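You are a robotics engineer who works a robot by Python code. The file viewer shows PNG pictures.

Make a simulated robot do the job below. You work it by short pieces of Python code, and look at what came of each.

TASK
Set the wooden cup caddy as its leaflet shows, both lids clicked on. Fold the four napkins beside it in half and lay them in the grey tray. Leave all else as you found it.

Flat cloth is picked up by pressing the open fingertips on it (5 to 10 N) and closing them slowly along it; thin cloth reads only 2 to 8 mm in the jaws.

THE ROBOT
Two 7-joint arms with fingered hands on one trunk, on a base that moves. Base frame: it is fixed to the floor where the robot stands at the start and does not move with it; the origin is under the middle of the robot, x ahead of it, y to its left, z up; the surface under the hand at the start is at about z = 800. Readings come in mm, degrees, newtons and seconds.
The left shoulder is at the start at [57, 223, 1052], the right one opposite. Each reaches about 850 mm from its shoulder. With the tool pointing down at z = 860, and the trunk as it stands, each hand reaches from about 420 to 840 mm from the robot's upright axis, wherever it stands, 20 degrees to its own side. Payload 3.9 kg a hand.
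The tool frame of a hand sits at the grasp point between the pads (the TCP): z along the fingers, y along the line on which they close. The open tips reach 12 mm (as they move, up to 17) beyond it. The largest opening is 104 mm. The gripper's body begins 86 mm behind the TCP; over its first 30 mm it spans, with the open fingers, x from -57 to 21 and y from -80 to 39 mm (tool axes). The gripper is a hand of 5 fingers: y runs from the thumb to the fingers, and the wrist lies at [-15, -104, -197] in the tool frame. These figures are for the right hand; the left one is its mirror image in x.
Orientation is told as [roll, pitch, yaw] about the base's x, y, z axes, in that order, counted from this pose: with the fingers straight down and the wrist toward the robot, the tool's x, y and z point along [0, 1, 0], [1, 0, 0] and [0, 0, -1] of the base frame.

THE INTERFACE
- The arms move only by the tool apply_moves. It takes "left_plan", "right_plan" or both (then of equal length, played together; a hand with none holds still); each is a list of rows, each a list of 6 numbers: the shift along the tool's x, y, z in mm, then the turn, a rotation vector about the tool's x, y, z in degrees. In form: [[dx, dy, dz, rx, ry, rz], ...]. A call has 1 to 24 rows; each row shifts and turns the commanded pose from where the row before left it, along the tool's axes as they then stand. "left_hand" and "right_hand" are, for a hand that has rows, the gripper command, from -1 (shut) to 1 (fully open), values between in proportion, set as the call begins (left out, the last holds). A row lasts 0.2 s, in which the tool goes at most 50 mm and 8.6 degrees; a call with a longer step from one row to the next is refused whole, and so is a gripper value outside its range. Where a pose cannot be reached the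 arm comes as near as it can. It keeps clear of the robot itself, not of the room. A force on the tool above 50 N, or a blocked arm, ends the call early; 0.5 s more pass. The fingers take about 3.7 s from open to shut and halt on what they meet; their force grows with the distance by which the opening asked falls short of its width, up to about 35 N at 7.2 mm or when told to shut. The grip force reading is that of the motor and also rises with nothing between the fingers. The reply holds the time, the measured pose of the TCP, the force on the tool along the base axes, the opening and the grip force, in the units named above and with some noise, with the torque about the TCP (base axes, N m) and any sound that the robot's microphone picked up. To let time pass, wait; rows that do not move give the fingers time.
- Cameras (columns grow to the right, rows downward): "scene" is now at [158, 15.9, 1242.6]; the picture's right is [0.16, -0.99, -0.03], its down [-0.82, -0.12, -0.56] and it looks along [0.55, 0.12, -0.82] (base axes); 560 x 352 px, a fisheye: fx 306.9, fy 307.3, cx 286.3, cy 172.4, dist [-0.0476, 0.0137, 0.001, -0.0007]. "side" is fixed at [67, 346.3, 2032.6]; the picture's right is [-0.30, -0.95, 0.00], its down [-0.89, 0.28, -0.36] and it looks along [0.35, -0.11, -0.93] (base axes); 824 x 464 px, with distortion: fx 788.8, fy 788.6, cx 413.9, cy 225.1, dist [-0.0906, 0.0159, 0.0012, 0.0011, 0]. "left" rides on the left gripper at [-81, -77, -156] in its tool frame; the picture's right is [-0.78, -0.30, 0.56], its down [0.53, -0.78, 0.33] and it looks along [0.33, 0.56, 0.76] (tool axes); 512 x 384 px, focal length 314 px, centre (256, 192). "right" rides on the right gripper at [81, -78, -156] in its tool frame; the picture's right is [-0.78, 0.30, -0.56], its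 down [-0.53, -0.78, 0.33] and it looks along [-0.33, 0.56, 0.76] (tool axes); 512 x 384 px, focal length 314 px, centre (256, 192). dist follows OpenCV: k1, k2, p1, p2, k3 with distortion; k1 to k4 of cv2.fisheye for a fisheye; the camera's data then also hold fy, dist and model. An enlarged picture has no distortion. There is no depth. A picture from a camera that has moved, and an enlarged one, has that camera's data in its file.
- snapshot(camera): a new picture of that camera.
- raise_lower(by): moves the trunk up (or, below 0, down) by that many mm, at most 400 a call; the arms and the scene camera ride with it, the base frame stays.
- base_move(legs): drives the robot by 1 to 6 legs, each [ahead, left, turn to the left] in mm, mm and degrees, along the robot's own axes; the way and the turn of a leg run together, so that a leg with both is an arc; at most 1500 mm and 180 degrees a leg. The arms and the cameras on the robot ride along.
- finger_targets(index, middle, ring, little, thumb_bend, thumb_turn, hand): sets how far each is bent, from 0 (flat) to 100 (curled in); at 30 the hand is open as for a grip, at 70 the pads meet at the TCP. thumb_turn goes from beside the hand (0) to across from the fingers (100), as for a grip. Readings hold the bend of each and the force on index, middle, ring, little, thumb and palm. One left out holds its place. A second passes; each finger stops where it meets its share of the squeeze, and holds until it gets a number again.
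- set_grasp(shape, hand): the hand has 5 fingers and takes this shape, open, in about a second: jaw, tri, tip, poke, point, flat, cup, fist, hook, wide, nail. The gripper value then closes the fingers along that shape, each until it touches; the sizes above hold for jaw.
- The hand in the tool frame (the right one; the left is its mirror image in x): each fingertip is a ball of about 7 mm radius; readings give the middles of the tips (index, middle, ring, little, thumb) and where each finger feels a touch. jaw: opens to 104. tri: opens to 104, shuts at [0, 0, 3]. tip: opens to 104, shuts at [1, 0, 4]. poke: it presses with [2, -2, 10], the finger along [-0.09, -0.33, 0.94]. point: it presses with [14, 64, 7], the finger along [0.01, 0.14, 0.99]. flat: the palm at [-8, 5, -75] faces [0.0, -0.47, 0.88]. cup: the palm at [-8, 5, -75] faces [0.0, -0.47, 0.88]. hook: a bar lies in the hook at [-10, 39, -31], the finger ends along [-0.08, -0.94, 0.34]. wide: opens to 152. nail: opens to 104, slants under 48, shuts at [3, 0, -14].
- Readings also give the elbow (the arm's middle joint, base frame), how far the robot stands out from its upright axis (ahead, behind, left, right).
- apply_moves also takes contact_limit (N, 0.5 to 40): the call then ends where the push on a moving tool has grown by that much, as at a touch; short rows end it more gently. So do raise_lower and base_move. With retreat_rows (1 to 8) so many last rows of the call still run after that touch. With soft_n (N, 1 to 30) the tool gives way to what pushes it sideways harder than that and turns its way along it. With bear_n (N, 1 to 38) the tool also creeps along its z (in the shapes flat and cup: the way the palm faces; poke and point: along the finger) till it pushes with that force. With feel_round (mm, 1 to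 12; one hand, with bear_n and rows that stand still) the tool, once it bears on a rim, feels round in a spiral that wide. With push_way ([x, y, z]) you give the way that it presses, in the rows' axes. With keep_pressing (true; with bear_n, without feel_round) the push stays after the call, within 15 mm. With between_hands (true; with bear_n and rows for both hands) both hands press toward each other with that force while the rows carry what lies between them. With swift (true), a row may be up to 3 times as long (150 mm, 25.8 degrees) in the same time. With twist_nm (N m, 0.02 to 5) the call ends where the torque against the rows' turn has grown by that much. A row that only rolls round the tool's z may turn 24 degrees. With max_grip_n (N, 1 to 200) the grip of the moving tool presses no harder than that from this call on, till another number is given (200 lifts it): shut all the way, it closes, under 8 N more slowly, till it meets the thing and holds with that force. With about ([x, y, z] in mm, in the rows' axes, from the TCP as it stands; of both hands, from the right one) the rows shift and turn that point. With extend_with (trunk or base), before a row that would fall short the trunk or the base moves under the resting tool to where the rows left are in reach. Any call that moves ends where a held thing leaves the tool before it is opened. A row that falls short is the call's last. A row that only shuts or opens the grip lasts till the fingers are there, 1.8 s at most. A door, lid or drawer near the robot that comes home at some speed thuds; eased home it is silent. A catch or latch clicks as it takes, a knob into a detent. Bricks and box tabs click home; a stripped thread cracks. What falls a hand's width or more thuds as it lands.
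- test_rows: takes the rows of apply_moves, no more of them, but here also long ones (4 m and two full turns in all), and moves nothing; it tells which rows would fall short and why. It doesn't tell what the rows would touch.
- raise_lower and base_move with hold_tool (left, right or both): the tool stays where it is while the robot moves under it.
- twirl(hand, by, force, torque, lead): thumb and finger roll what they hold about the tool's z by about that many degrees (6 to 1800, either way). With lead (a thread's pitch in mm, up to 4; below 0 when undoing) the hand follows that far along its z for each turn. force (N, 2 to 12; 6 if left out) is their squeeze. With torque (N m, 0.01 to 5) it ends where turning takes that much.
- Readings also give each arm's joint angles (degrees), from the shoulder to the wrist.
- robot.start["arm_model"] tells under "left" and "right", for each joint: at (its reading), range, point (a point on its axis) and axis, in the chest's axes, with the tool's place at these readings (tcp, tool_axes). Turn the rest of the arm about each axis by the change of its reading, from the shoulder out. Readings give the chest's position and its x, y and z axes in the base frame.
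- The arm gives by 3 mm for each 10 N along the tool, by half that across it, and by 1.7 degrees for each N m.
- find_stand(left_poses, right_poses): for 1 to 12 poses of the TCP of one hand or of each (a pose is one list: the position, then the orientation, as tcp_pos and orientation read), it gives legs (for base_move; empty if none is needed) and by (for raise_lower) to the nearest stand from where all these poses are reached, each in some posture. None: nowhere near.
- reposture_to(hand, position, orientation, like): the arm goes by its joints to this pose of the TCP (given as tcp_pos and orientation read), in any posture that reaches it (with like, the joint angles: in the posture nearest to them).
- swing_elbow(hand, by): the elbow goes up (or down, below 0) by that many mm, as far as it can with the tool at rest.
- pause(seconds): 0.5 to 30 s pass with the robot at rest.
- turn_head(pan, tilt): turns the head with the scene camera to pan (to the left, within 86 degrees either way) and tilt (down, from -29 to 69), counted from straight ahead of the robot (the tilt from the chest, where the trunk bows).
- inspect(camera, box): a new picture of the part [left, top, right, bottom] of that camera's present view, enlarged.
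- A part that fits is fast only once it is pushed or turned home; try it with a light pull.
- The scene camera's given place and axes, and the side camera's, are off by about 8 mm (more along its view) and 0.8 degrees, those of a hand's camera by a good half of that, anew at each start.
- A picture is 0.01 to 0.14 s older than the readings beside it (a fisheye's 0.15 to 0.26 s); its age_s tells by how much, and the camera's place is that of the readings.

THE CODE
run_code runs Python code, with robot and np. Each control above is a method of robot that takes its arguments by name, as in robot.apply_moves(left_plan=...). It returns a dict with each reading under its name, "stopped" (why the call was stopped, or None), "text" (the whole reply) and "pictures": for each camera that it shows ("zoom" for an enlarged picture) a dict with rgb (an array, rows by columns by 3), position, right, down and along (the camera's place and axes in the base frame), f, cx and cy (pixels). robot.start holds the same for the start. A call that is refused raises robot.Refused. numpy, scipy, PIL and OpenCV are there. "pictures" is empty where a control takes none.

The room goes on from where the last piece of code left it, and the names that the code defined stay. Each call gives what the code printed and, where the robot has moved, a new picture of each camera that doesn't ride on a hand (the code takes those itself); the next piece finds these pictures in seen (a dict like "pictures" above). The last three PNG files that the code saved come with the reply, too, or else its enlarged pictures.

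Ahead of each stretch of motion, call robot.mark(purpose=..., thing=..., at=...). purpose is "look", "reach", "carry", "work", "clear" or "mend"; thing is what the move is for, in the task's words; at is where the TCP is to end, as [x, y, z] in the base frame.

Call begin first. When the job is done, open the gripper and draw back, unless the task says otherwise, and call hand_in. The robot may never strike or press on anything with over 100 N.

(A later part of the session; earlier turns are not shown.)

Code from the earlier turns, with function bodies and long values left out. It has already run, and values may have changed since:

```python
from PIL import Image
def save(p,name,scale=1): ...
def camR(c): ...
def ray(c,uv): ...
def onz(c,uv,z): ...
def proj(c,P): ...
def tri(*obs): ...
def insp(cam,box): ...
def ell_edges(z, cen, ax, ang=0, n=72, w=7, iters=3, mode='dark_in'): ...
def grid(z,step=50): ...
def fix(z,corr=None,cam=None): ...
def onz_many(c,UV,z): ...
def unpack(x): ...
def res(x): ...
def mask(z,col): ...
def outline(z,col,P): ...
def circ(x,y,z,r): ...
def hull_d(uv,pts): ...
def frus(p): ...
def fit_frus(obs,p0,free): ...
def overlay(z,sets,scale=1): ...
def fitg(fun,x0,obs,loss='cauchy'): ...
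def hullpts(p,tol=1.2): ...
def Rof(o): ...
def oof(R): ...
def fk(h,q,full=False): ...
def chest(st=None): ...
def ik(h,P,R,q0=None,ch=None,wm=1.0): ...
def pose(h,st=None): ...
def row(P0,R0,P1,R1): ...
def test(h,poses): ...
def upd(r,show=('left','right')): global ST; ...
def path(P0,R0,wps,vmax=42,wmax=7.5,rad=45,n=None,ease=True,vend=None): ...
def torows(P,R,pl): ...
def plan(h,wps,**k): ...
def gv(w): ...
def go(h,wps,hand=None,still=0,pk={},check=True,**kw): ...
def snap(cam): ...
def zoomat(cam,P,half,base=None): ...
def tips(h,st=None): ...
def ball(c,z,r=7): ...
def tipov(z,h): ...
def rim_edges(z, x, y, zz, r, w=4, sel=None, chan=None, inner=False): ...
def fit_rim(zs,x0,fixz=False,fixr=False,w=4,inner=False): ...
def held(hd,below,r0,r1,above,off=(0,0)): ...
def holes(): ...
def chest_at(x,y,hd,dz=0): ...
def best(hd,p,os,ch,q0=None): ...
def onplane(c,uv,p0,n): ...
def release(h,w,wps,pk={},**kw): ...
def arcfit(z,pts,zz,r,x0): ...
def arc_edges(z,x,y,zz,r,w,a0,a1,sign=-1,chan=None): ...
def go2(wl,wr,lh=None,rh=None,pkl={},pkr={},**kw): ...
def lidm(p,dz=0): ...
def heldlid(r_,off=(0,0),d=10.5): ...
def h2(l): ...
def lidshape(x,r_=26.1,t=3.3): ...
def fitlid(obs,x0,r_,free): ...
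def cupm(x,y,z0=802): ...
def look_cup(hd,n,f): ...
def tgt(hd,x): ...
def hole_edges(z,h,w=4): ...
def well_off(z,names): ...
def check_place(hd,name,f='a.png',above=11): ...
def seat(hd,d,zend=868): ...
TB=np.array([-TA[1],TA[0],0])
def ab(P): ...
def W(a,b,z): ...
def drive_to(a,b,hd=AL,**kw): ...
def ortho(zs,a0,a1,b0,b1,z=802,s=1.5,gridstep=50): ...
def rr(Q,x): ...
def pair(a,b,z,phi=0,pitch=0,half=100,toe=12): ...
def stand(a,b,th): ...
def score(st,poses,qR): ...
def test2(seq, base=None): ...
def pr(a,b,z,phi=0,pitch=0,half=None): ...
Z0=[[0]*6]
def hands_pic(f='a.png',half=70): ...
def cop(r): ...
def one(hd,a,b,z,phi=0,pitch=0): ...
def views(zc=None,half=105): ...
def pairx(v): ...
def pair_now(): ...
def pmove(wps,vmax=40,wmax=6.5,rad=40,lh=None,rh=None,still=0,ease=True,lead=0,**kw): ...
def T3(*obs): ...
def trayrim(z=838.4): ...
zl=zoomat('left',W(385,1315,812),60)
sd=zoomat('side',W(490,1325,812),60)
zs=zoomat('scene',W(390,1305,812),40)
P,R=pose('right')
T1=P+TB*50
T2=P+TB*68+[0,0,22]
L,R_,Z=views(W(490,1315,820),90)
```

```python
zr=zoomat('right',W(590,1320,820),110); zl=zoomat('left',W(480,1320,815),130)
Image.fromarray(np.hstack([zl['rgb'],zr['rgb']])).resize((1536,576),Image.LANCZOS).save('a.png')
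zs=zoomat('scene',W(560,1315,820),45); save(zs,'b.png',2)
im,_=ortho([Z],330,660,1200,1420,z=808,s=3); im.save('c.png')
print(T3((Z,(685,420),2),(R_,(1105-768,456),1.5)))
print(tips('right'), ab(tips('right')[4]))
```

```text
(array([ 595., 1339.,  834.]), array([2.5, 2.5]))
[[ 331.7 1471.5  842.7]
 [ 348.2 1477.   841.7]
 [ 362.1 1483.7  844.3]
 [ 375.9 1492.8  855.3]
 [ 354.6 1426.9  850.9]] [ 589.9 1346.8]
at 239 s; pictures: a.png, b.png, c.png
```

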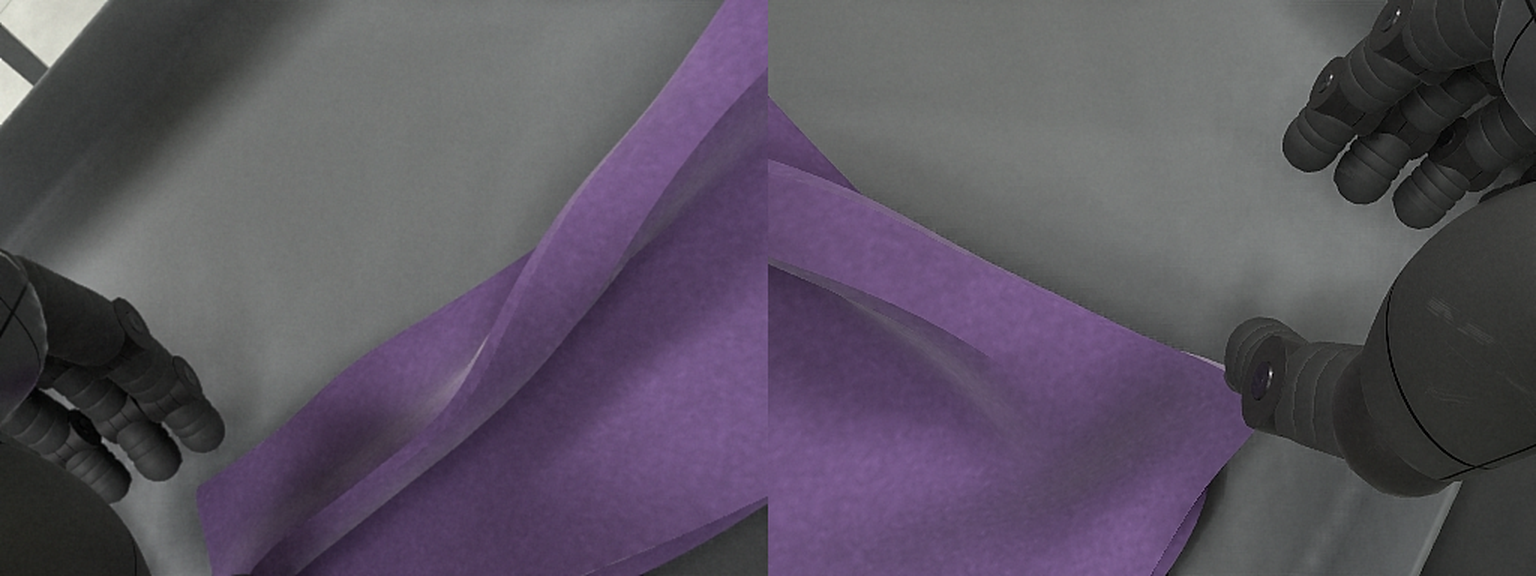

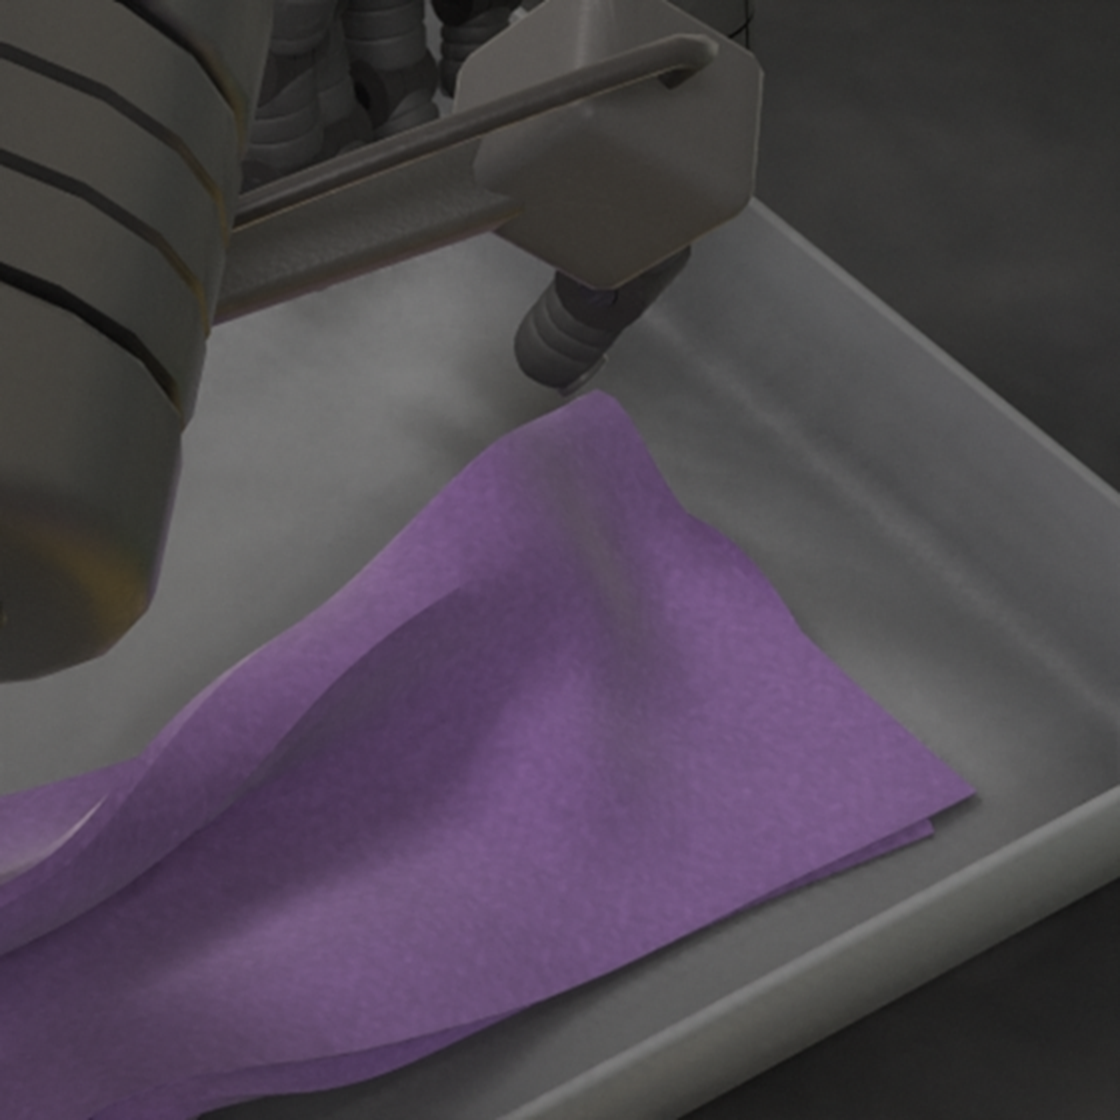

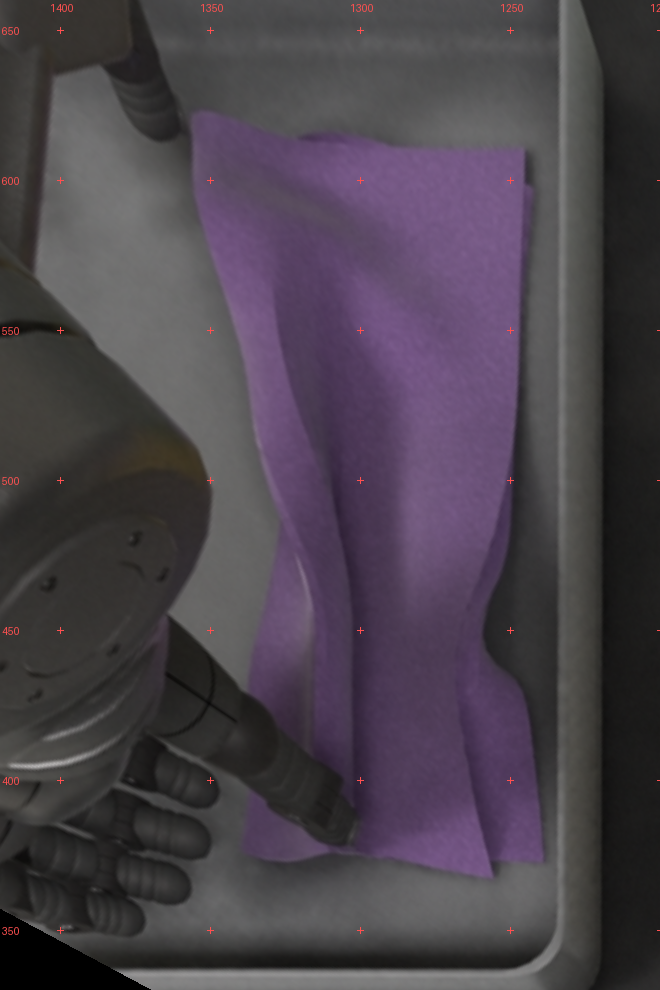

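```python
def curve3(p1,uv1,s1,p2,uv2,s2,zs=np.arange(800,850,.5)):
    c1,c2=fix(p1),fix(p2); Q=np.array(uv2,float)/s2
    t=np.linspace(0,len(Q)-1,400); Qd=np.c_[np.interp(t,np.arange(len(Q)),Q[:,0]),np.interp(t,np.arange(len(Q)),Q[:,1])]
    out=[]
    for uv in uv1:
        Ps=np.array([np.ravel(onz(c1,np.array(uv,float)/s1,z)) for z in zs]); q=proj(c2,Ps)
        d=np.linalg.norm(q[:,None]-Qd[None],axis=2).min(1); i=d.argmin(); out.append([*ab(Ps[i]),Ps[i][2],d[i]])
    return np.array(out).round(1)
print('overhang'); print(curve3(Z,[(280,755),(350,722),(420,687),(480,640),(520,590),(560,550)],2,L,[(435,425),(500,372),(570,315),(620,265),(680,195),(720,130),(768,75)],1.5))
print('top'); print(curve3(Z,[(280,712),(340,685),(400,655),(440,610),(490,560),(550,515)],2,L,[(430,405),(500,345),(560,295),(585,245),(610,195),(660,120),(710,55),(740,0)],1.5))
print('front'); print(curve3(Z,[(165,708),(300,645),(360,626),(440,607)],2,L,[(382,360),(440,318),(495,268),(550,238),(605,203)],1.5))
print('corner',T3((Z,(165,708),2),(L,(382,360),1.5)),T3((Z,(280,903),2),(L,(487,543),1.5)))
for p in (Z,L,R_): print(ab(np.array(p['position'])),p['position'][2])
i1,_=ortho([L],350,640,1220,1380,z=815,s=3); i2,_=ortho([Z],350,640,1220,1380,z=815,s=3); i3,_=ortho([R_],350,640,1220,1380,z=815,s=3)
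Image.fromarray(np.hstack([np.array(i) for i in(i1,i2,i3)])).save('a.png')
```

```text
overhang
[[ 396.6 1298.4  815.     0.3]
 [ 424.8 1298.6  813.5    0.3]
 [ 453.  1298.1  814.5    0.1]
 [ 474.6 1297.5  827.     0.2]
 [ 483.4 1295.6  849.5    2.5]
 [ 505.5 1302.5  849.5    6.3]]
top
[[ 395.6 1300.9  837.     1.5]
 [ 418.4 1300.4  836.5    0.2]
 [ 442.1 1300.6  836.5    0.3]
 [ 456.2 1301.9  849.5    8.2]
 [ 483.1 1310.6  849.5    2.1]
 [ 526.6 1326.8  832.     0.1]]
front
[[ 377.9 1339.1  805.5    1.1]
 [ 423.2 1327.6  824.     0.2]
 [ 451.3 1330.   814.     0.1]
 [ 481.6 1324.1  812.     0.1]]
corner (array([ 378., 1339.,  805.]), array([0.4, 0.4])) (array([ 371., 1256.,  804.]), array([1.8, 1.8]))
[ 197.1 1080.6] 1242.5
[ 452.2 1262.4] 996.2
[ 519.8 1307.7] 1019.5
at 239 s; pictures: a.png
```

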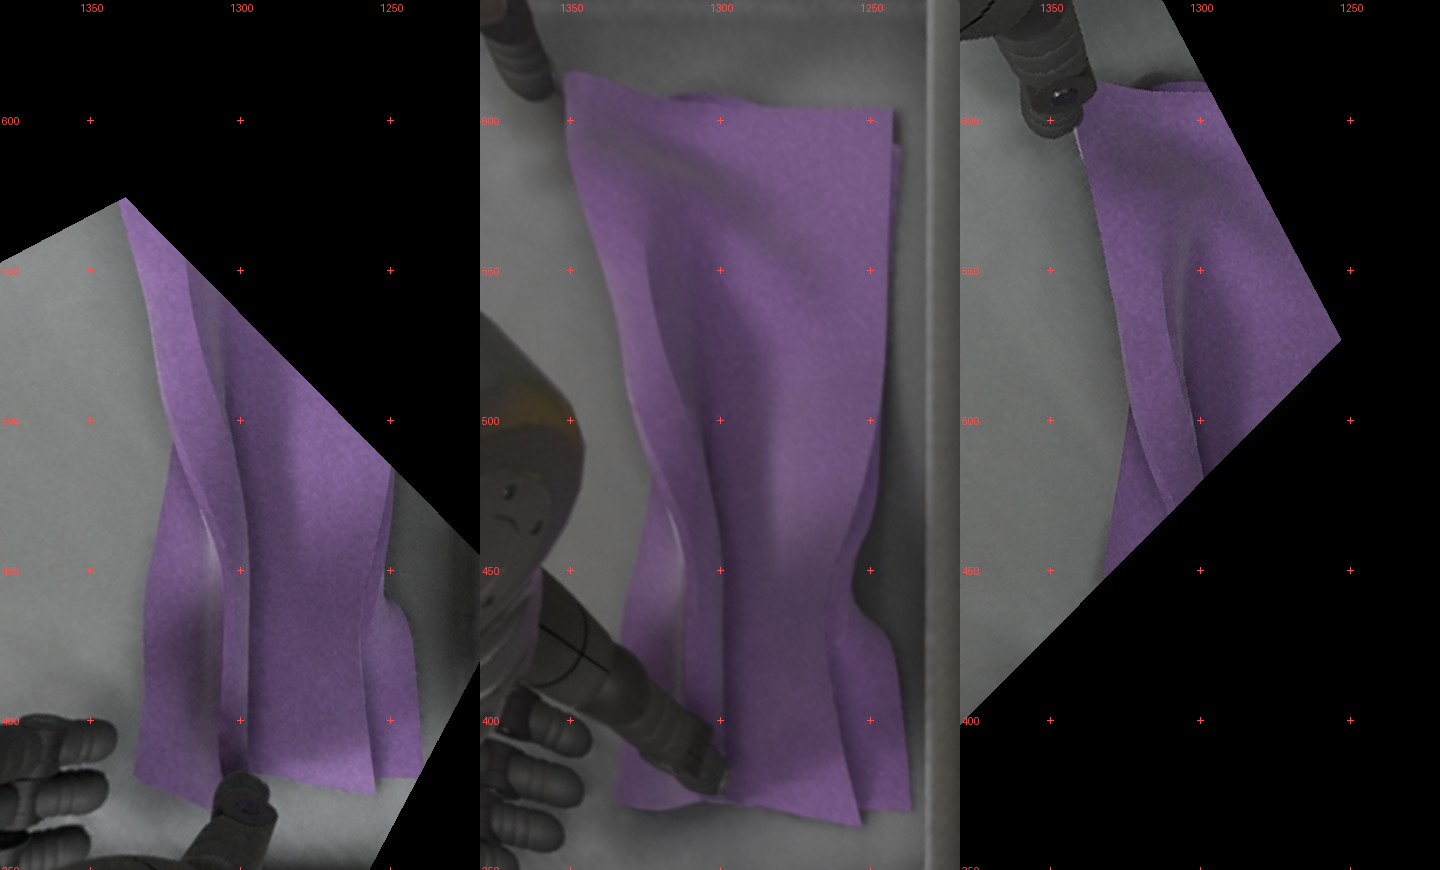

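```python
w=[one('left',388,1309,827,90,8),one('left',420,1309,823,90,1),one('left',422,1372,823,90,0)]
robot.mark(purpose='work',thing='purple napkin',at=[float(x) for x in w[-1][0]])
go('left',w,pk=dict(vmax=12,rad=8))
print([ (ab(t).round(),t[2].round()) for t in tips('left')])
L,R_,Z=views(W(490,1315,820),90)
```

```text
t=242.1 stopped=None
 left: pos [184.9, 1423.5, 822.8] ori [-0.2, 0.3, 90.0] F [0.2, -0.3, 0.1] w 37.2 gf 0.0 ff [0.0, 0.0, 0.0, 0.0, 0.0, 0.0]
   q [116.0, 8.0, -114.3, 97.6, 69.9, -82.7, 119.9] elbow [-103.0, 1397.0, 1136.0]
  left joints allow a turn about the tool's z of: [80.0, -90.0]
[(array([ 432., 1396.]), np.float64(819.0)), (array([ 416., 1399.]), np.float64(819.0)), (array([ 398., 1402.]), np.float64(822.0)), (array([ 384., 1407.]), np.float64(834.0)), (array([ 417., 1346.]), np.float64(820.0))]
at 242 s; pictures: scene, side, b.png, a.png
```

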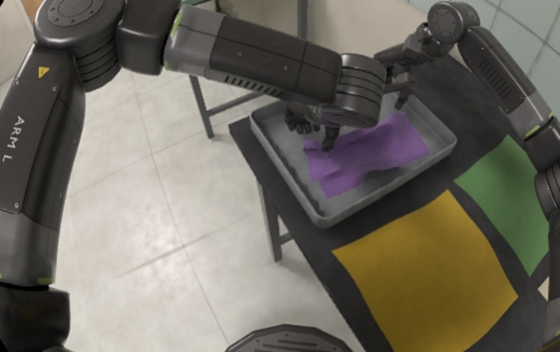

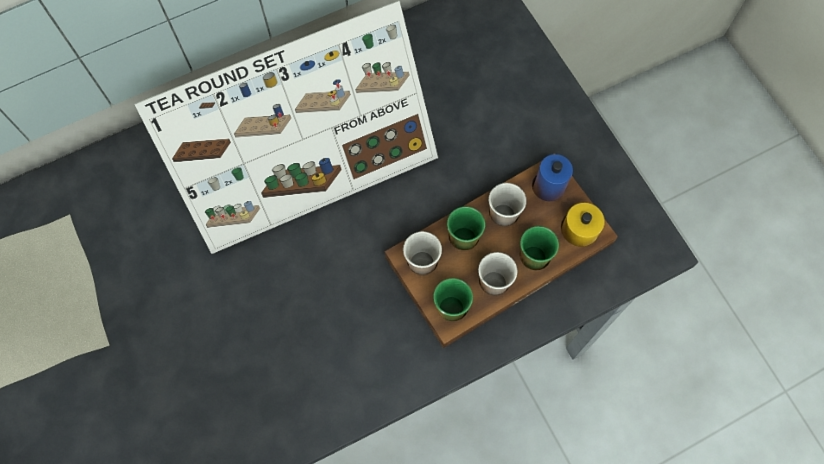

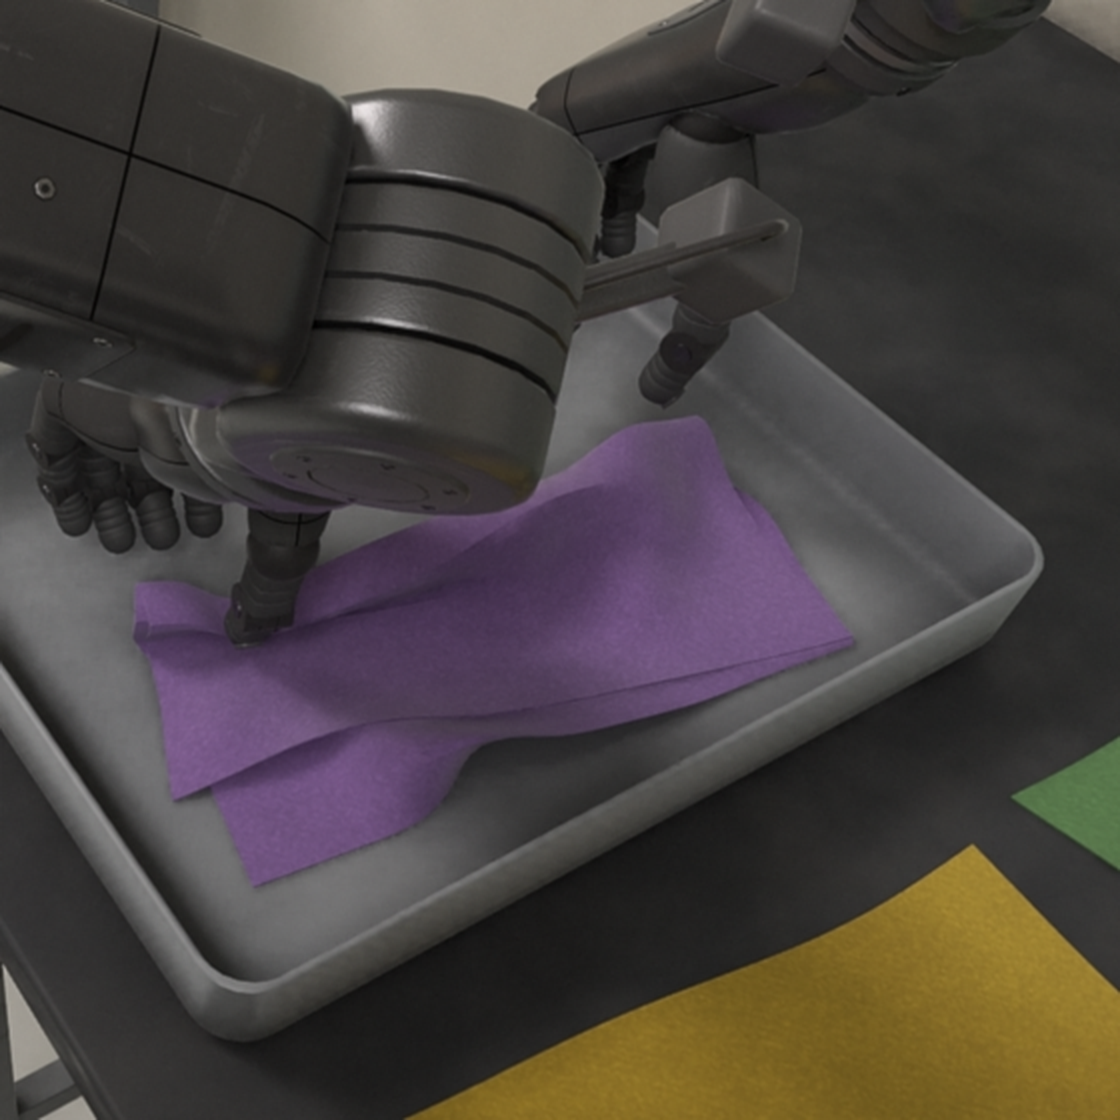

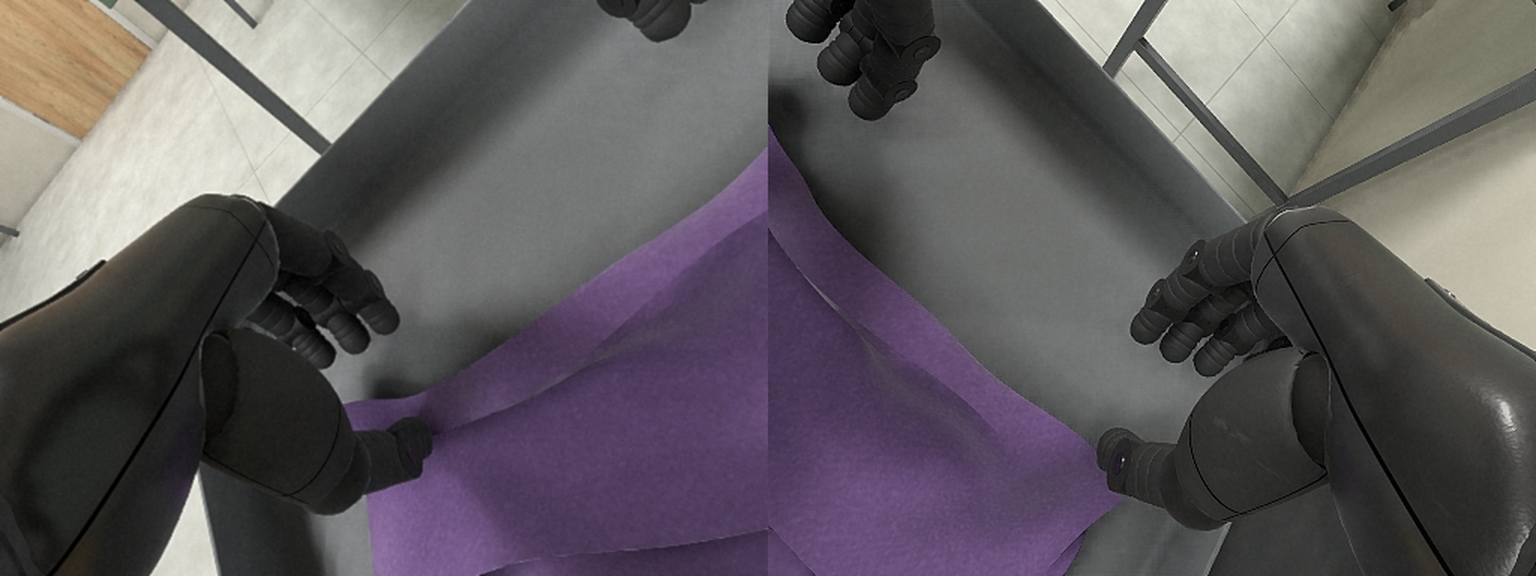

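```python
i1,_=ortho([L],340,640,1220,1400,z=810,s=2.6); i2,_=ortho([Z],340,640,1220,1400,z=810,s=2.6); i3,_=ortho([R_],340,640,1220,1400,z=810,s=2.6)
Image.fromarray(np.hstack([np.array(i) for i in(i1,i2,i3)])).save('a.png')
zs=zoomat('scene',W(395,1335,812),30); save(zs,'b.png',2)
zr=zoomat('right',W(610,1310,815),45); save(zr,'c.png',2)
```

```text
at 242 s; pictures: a.png, b.png, c.png
```

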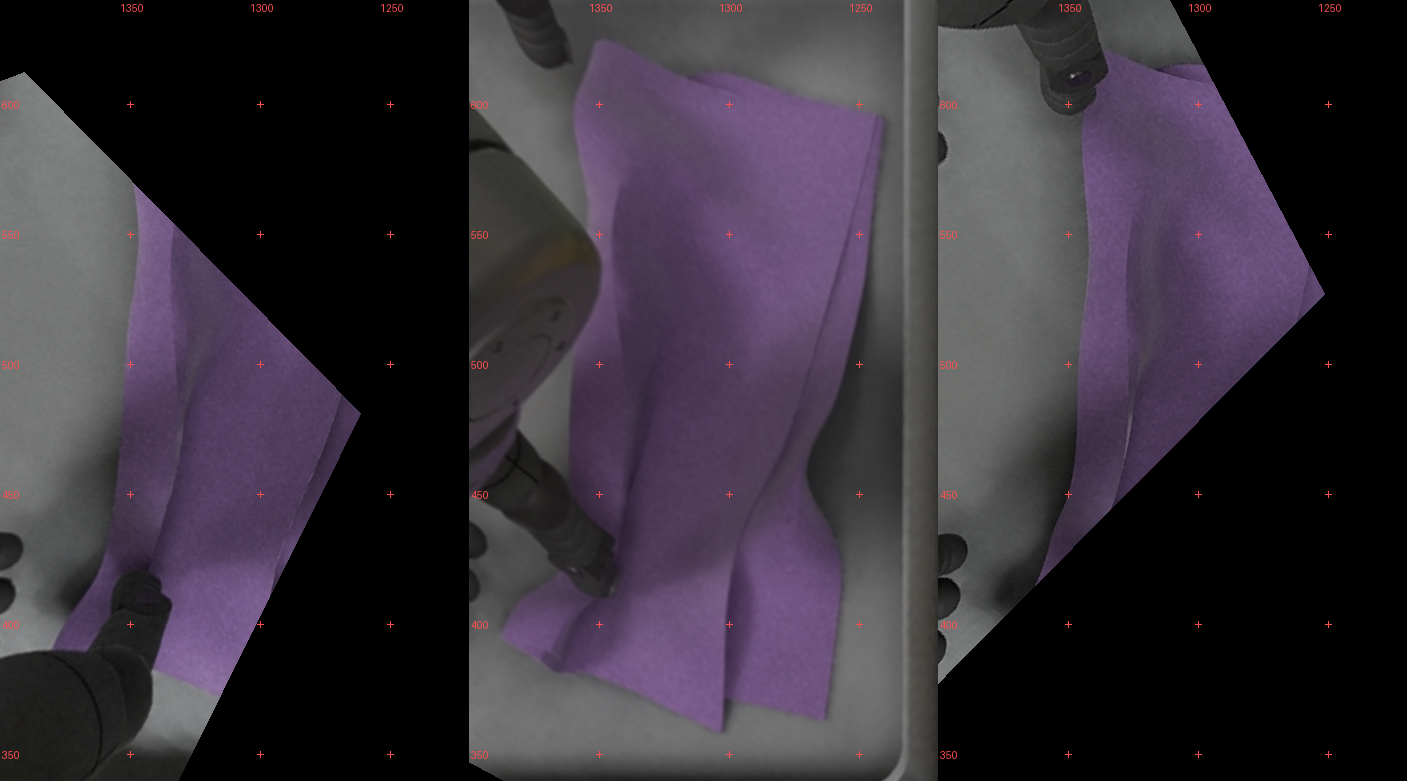

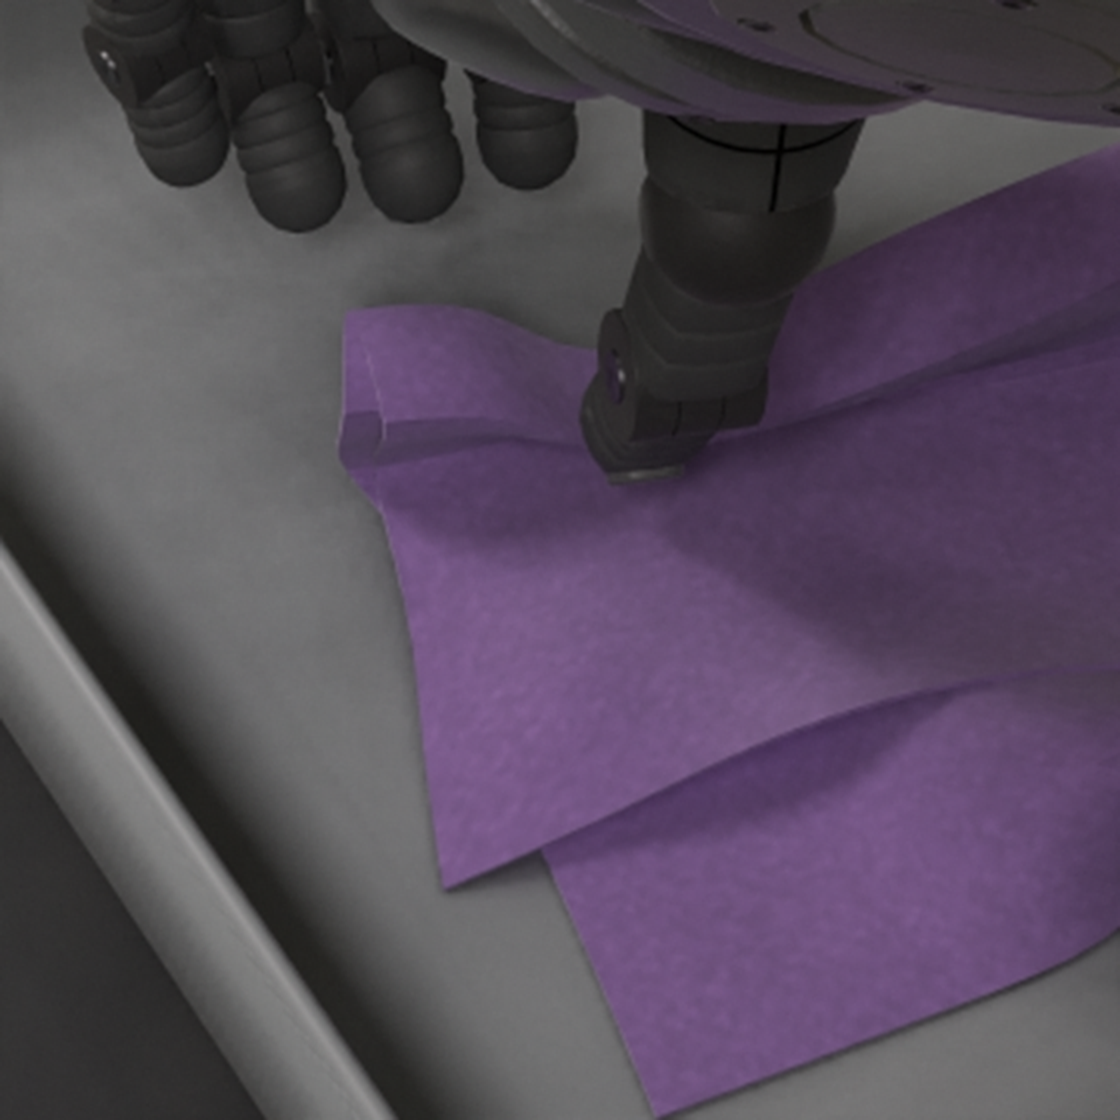

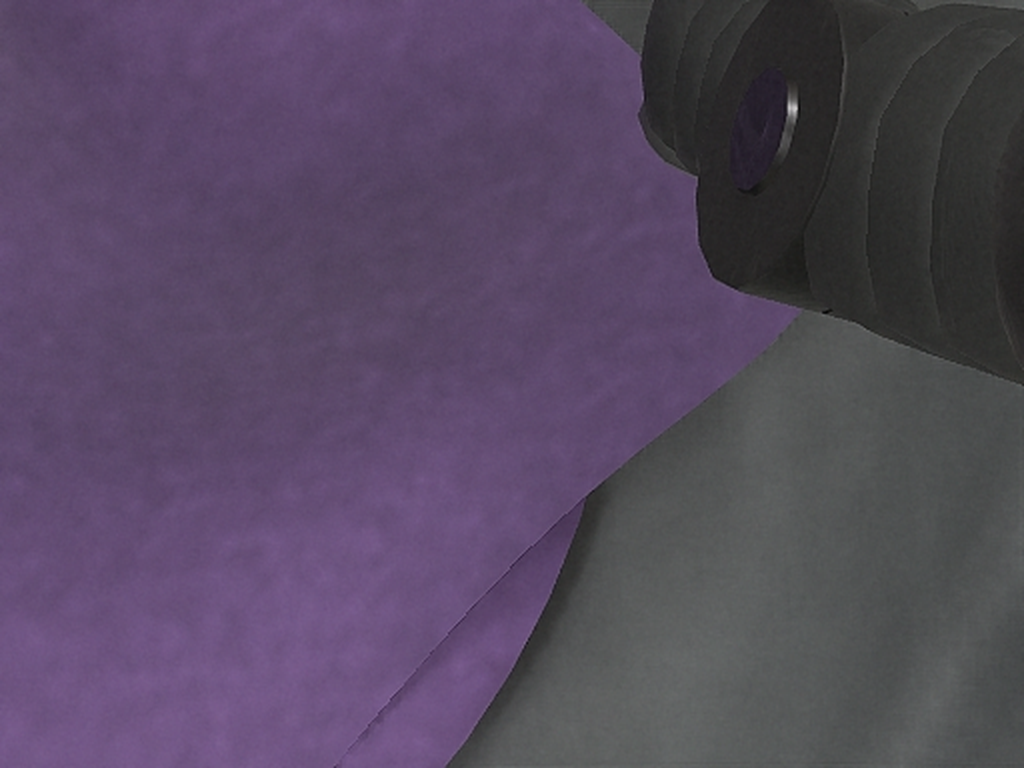

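```python
w=[one('left',416,1372,827,90,-3),one('left',406,1381,824.5,90,-6)]
robot.mark(purpose='mend',thing='purple napkin',at=[float(x) for x in W(406,1343,820)])
go('left',w,hand=gv(80),still=3,pk=dict(vmax=8,rad=5))
print([ (ab(t).round(),t[2].round()) for t in tips('left')])
r=upd(robot.apply_moves(left_plan=Z0*6,bear_n=3),('left',))
print([ (ab(t).round(),t[2].round()) for t in tips('left')])
L,R_,Z=views(W(490,1315,820),90)
```

```text
t=244.2 stopped=None
 left: pos [167.9, 1429.7, 824.7] ori [1.3, -5.9, 89.5] F [0.4, 0.2, 0.1] w 81.1 gf 0.0 ff [0.0, 0.1, 0.1, 0.0, 0.0, 0.1]
   q [117.9, 7.5, -117.7, 101.8, 66.0, -85.1, 124.0] elbow [-102.0, 1394.0, 1147.0]
  left_mean force: [0.33, 0.24, -0.08]
  right_mean force: [-0.65, 0.26, -0.55]
  left joints allow a turn about the tool's z of: [80.0, -80.0]
[(array([ 421., 1427.]), np.float64(826.0)), (array([ 404., 1429.]), np.float64(825.0)), (array([ 387., 1432.]), np.float64(831.0)), (array([ 374., 1433.]), np.float64(845.0)), (array([ 398., 1335.]), np.float64(817.0))]
t=245.9 stopped=None
 left: pos [167.6, 1430.3, 821.0] ori [1.3, -5.7, 89.6] F [0.6, 0.0, 2.4] w 81.1 gf 0.0 ff [0.1, 0.1, 0.1, 0.0, 0.0, 0.1]
   q [117.4, 7.6, -117.8, 101.6, 65.7, -84.9, 124.0] elbow [-102.0, 1395.0, 1144.0]
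  left_mean force: [0.33, 0.23, 1.71]
  right_mean force: [-0.65, 0.27, -0.52]
  left joints allow a turn about the tool's z of: [80.0, -80.0]
[(array([ 420., 1427.]), np.float64(822.0)), (array([ 404., 1430.]), np.float64(822.0)), (array([ 386., 1432.]), np.float64(827.0)), (array([ 373., 1434.]), np.float64(841.0)), (array([ 398., 1335.]), np.float64(813.0))]
at 246 s; pictures: scene, side, b.png, a.png
```

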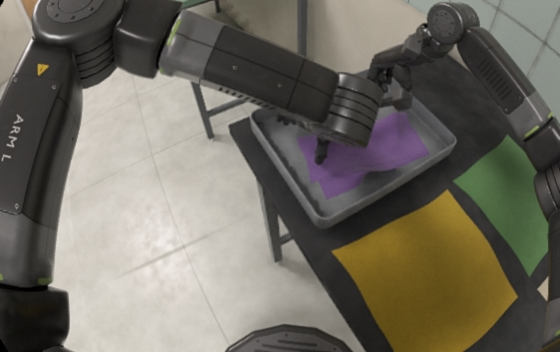

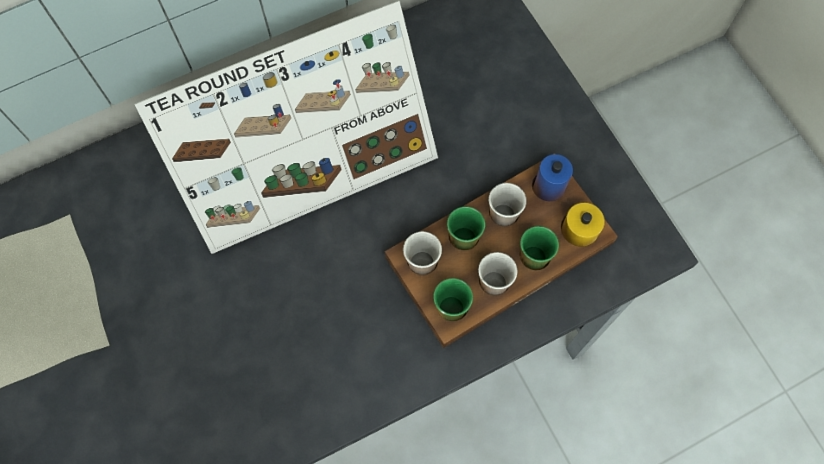

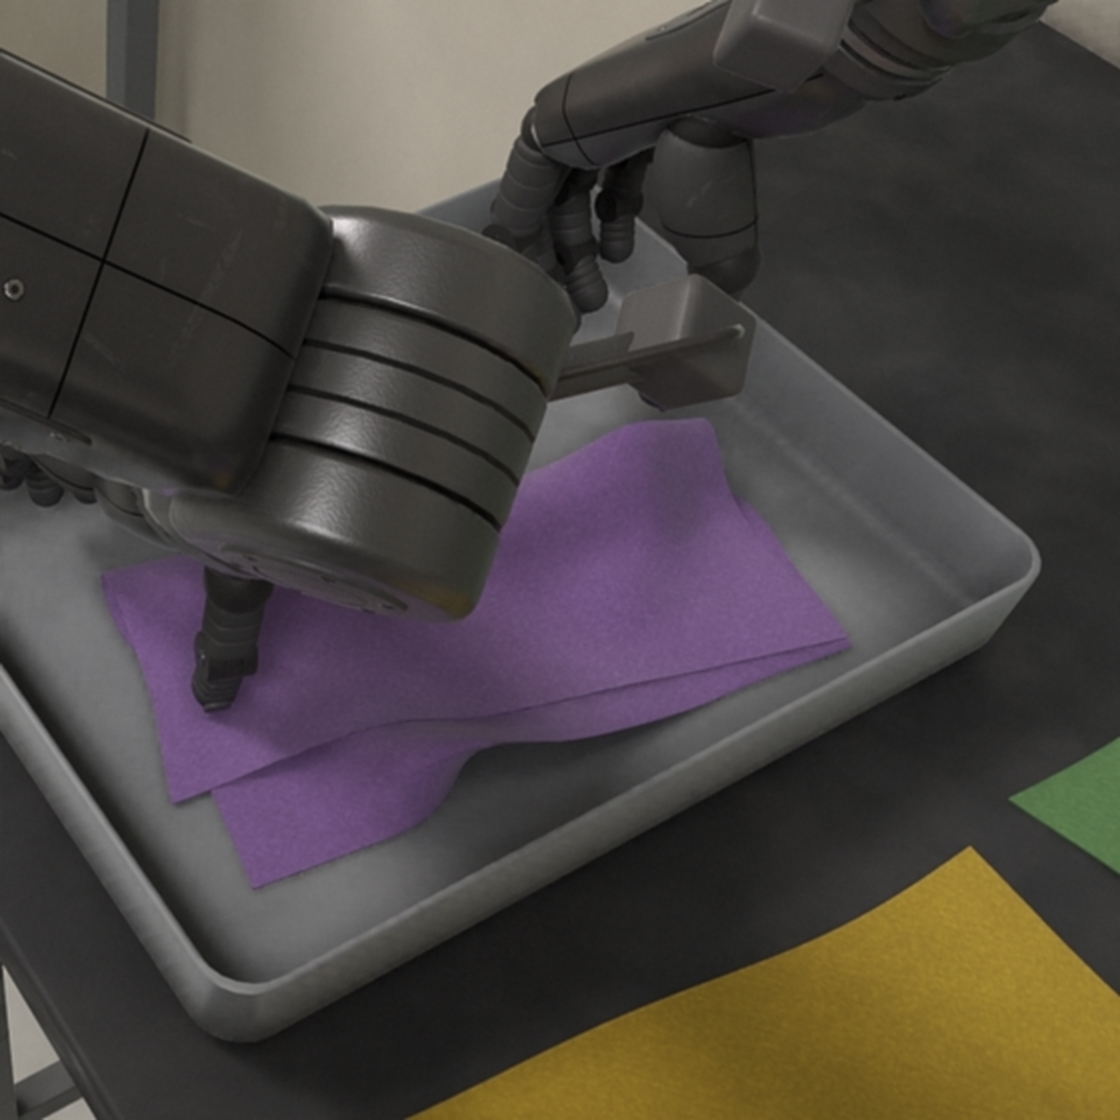

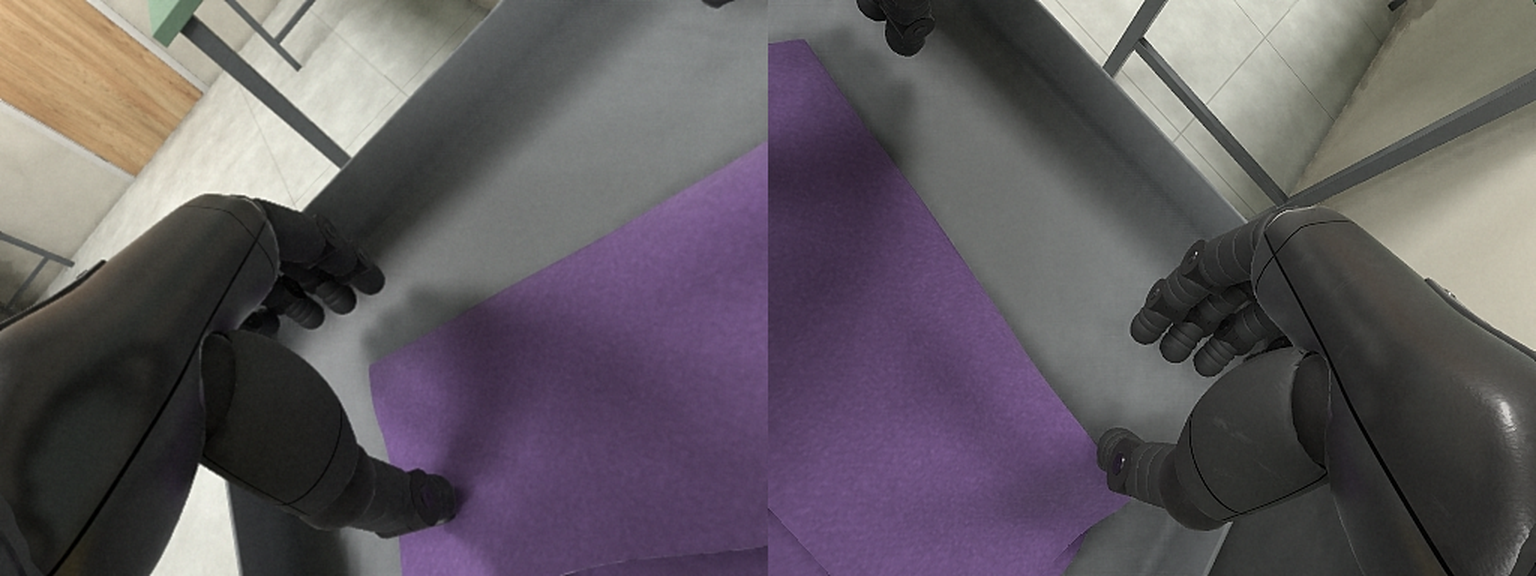

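```python
P,Rl=pose('left'); d=Rl.T@(-TB*5.0)
r=upd(robot.apply_moves(left_plan=[[*map(float,d),0,0,0]]*4,bear_n=2.5),('left',))
print([ (ab(t).round(),t[2].round()) for t in tips('left')])
Z_old=Z
L,R_,Z=views(W(490,1315,820),90)
i1,_=ortho([Z_old],340,640,1220,1420,z=808,s=2.6); i2,_=ortho([Z],340,640,1220,1420,z=808,s=2.6)
Image.fromarray(np.hstack([np.array(i) for i in(i1,i2)])).save('c.png')
```

```text
t=247.2 stopped=None
 left: pos [171.7, 1411.2, 820.7] ori [1.3, -5.8, 89.6] F [0.2, 1.5, 2.7] w 79.9 gf 0.1 ff [0.1, 0.0, 0.0, 0.0, 0.0, 0.1]
   q [117.1, 5.8, -116.8, 102.8, 66.3, -86.9, 126.4] elbow [-92.0, 1391.0, 1143.0]
  left joints allow a turn about the tool's z of: [80.0, -80.0]
[(array([ 421., 1408.]), np.float64(822.0)), (array([ 405., 1410.]), np.float64(821.0)), (array([ 387., 1413.]), np.float64(826.0)), (array([ 374., 1414.]), np.float64(840.0)), (array([ 398., 1315.]), np.float64(813.0))]
at 247 s; pictures: scene, side, b.png, a.png, c.png
```

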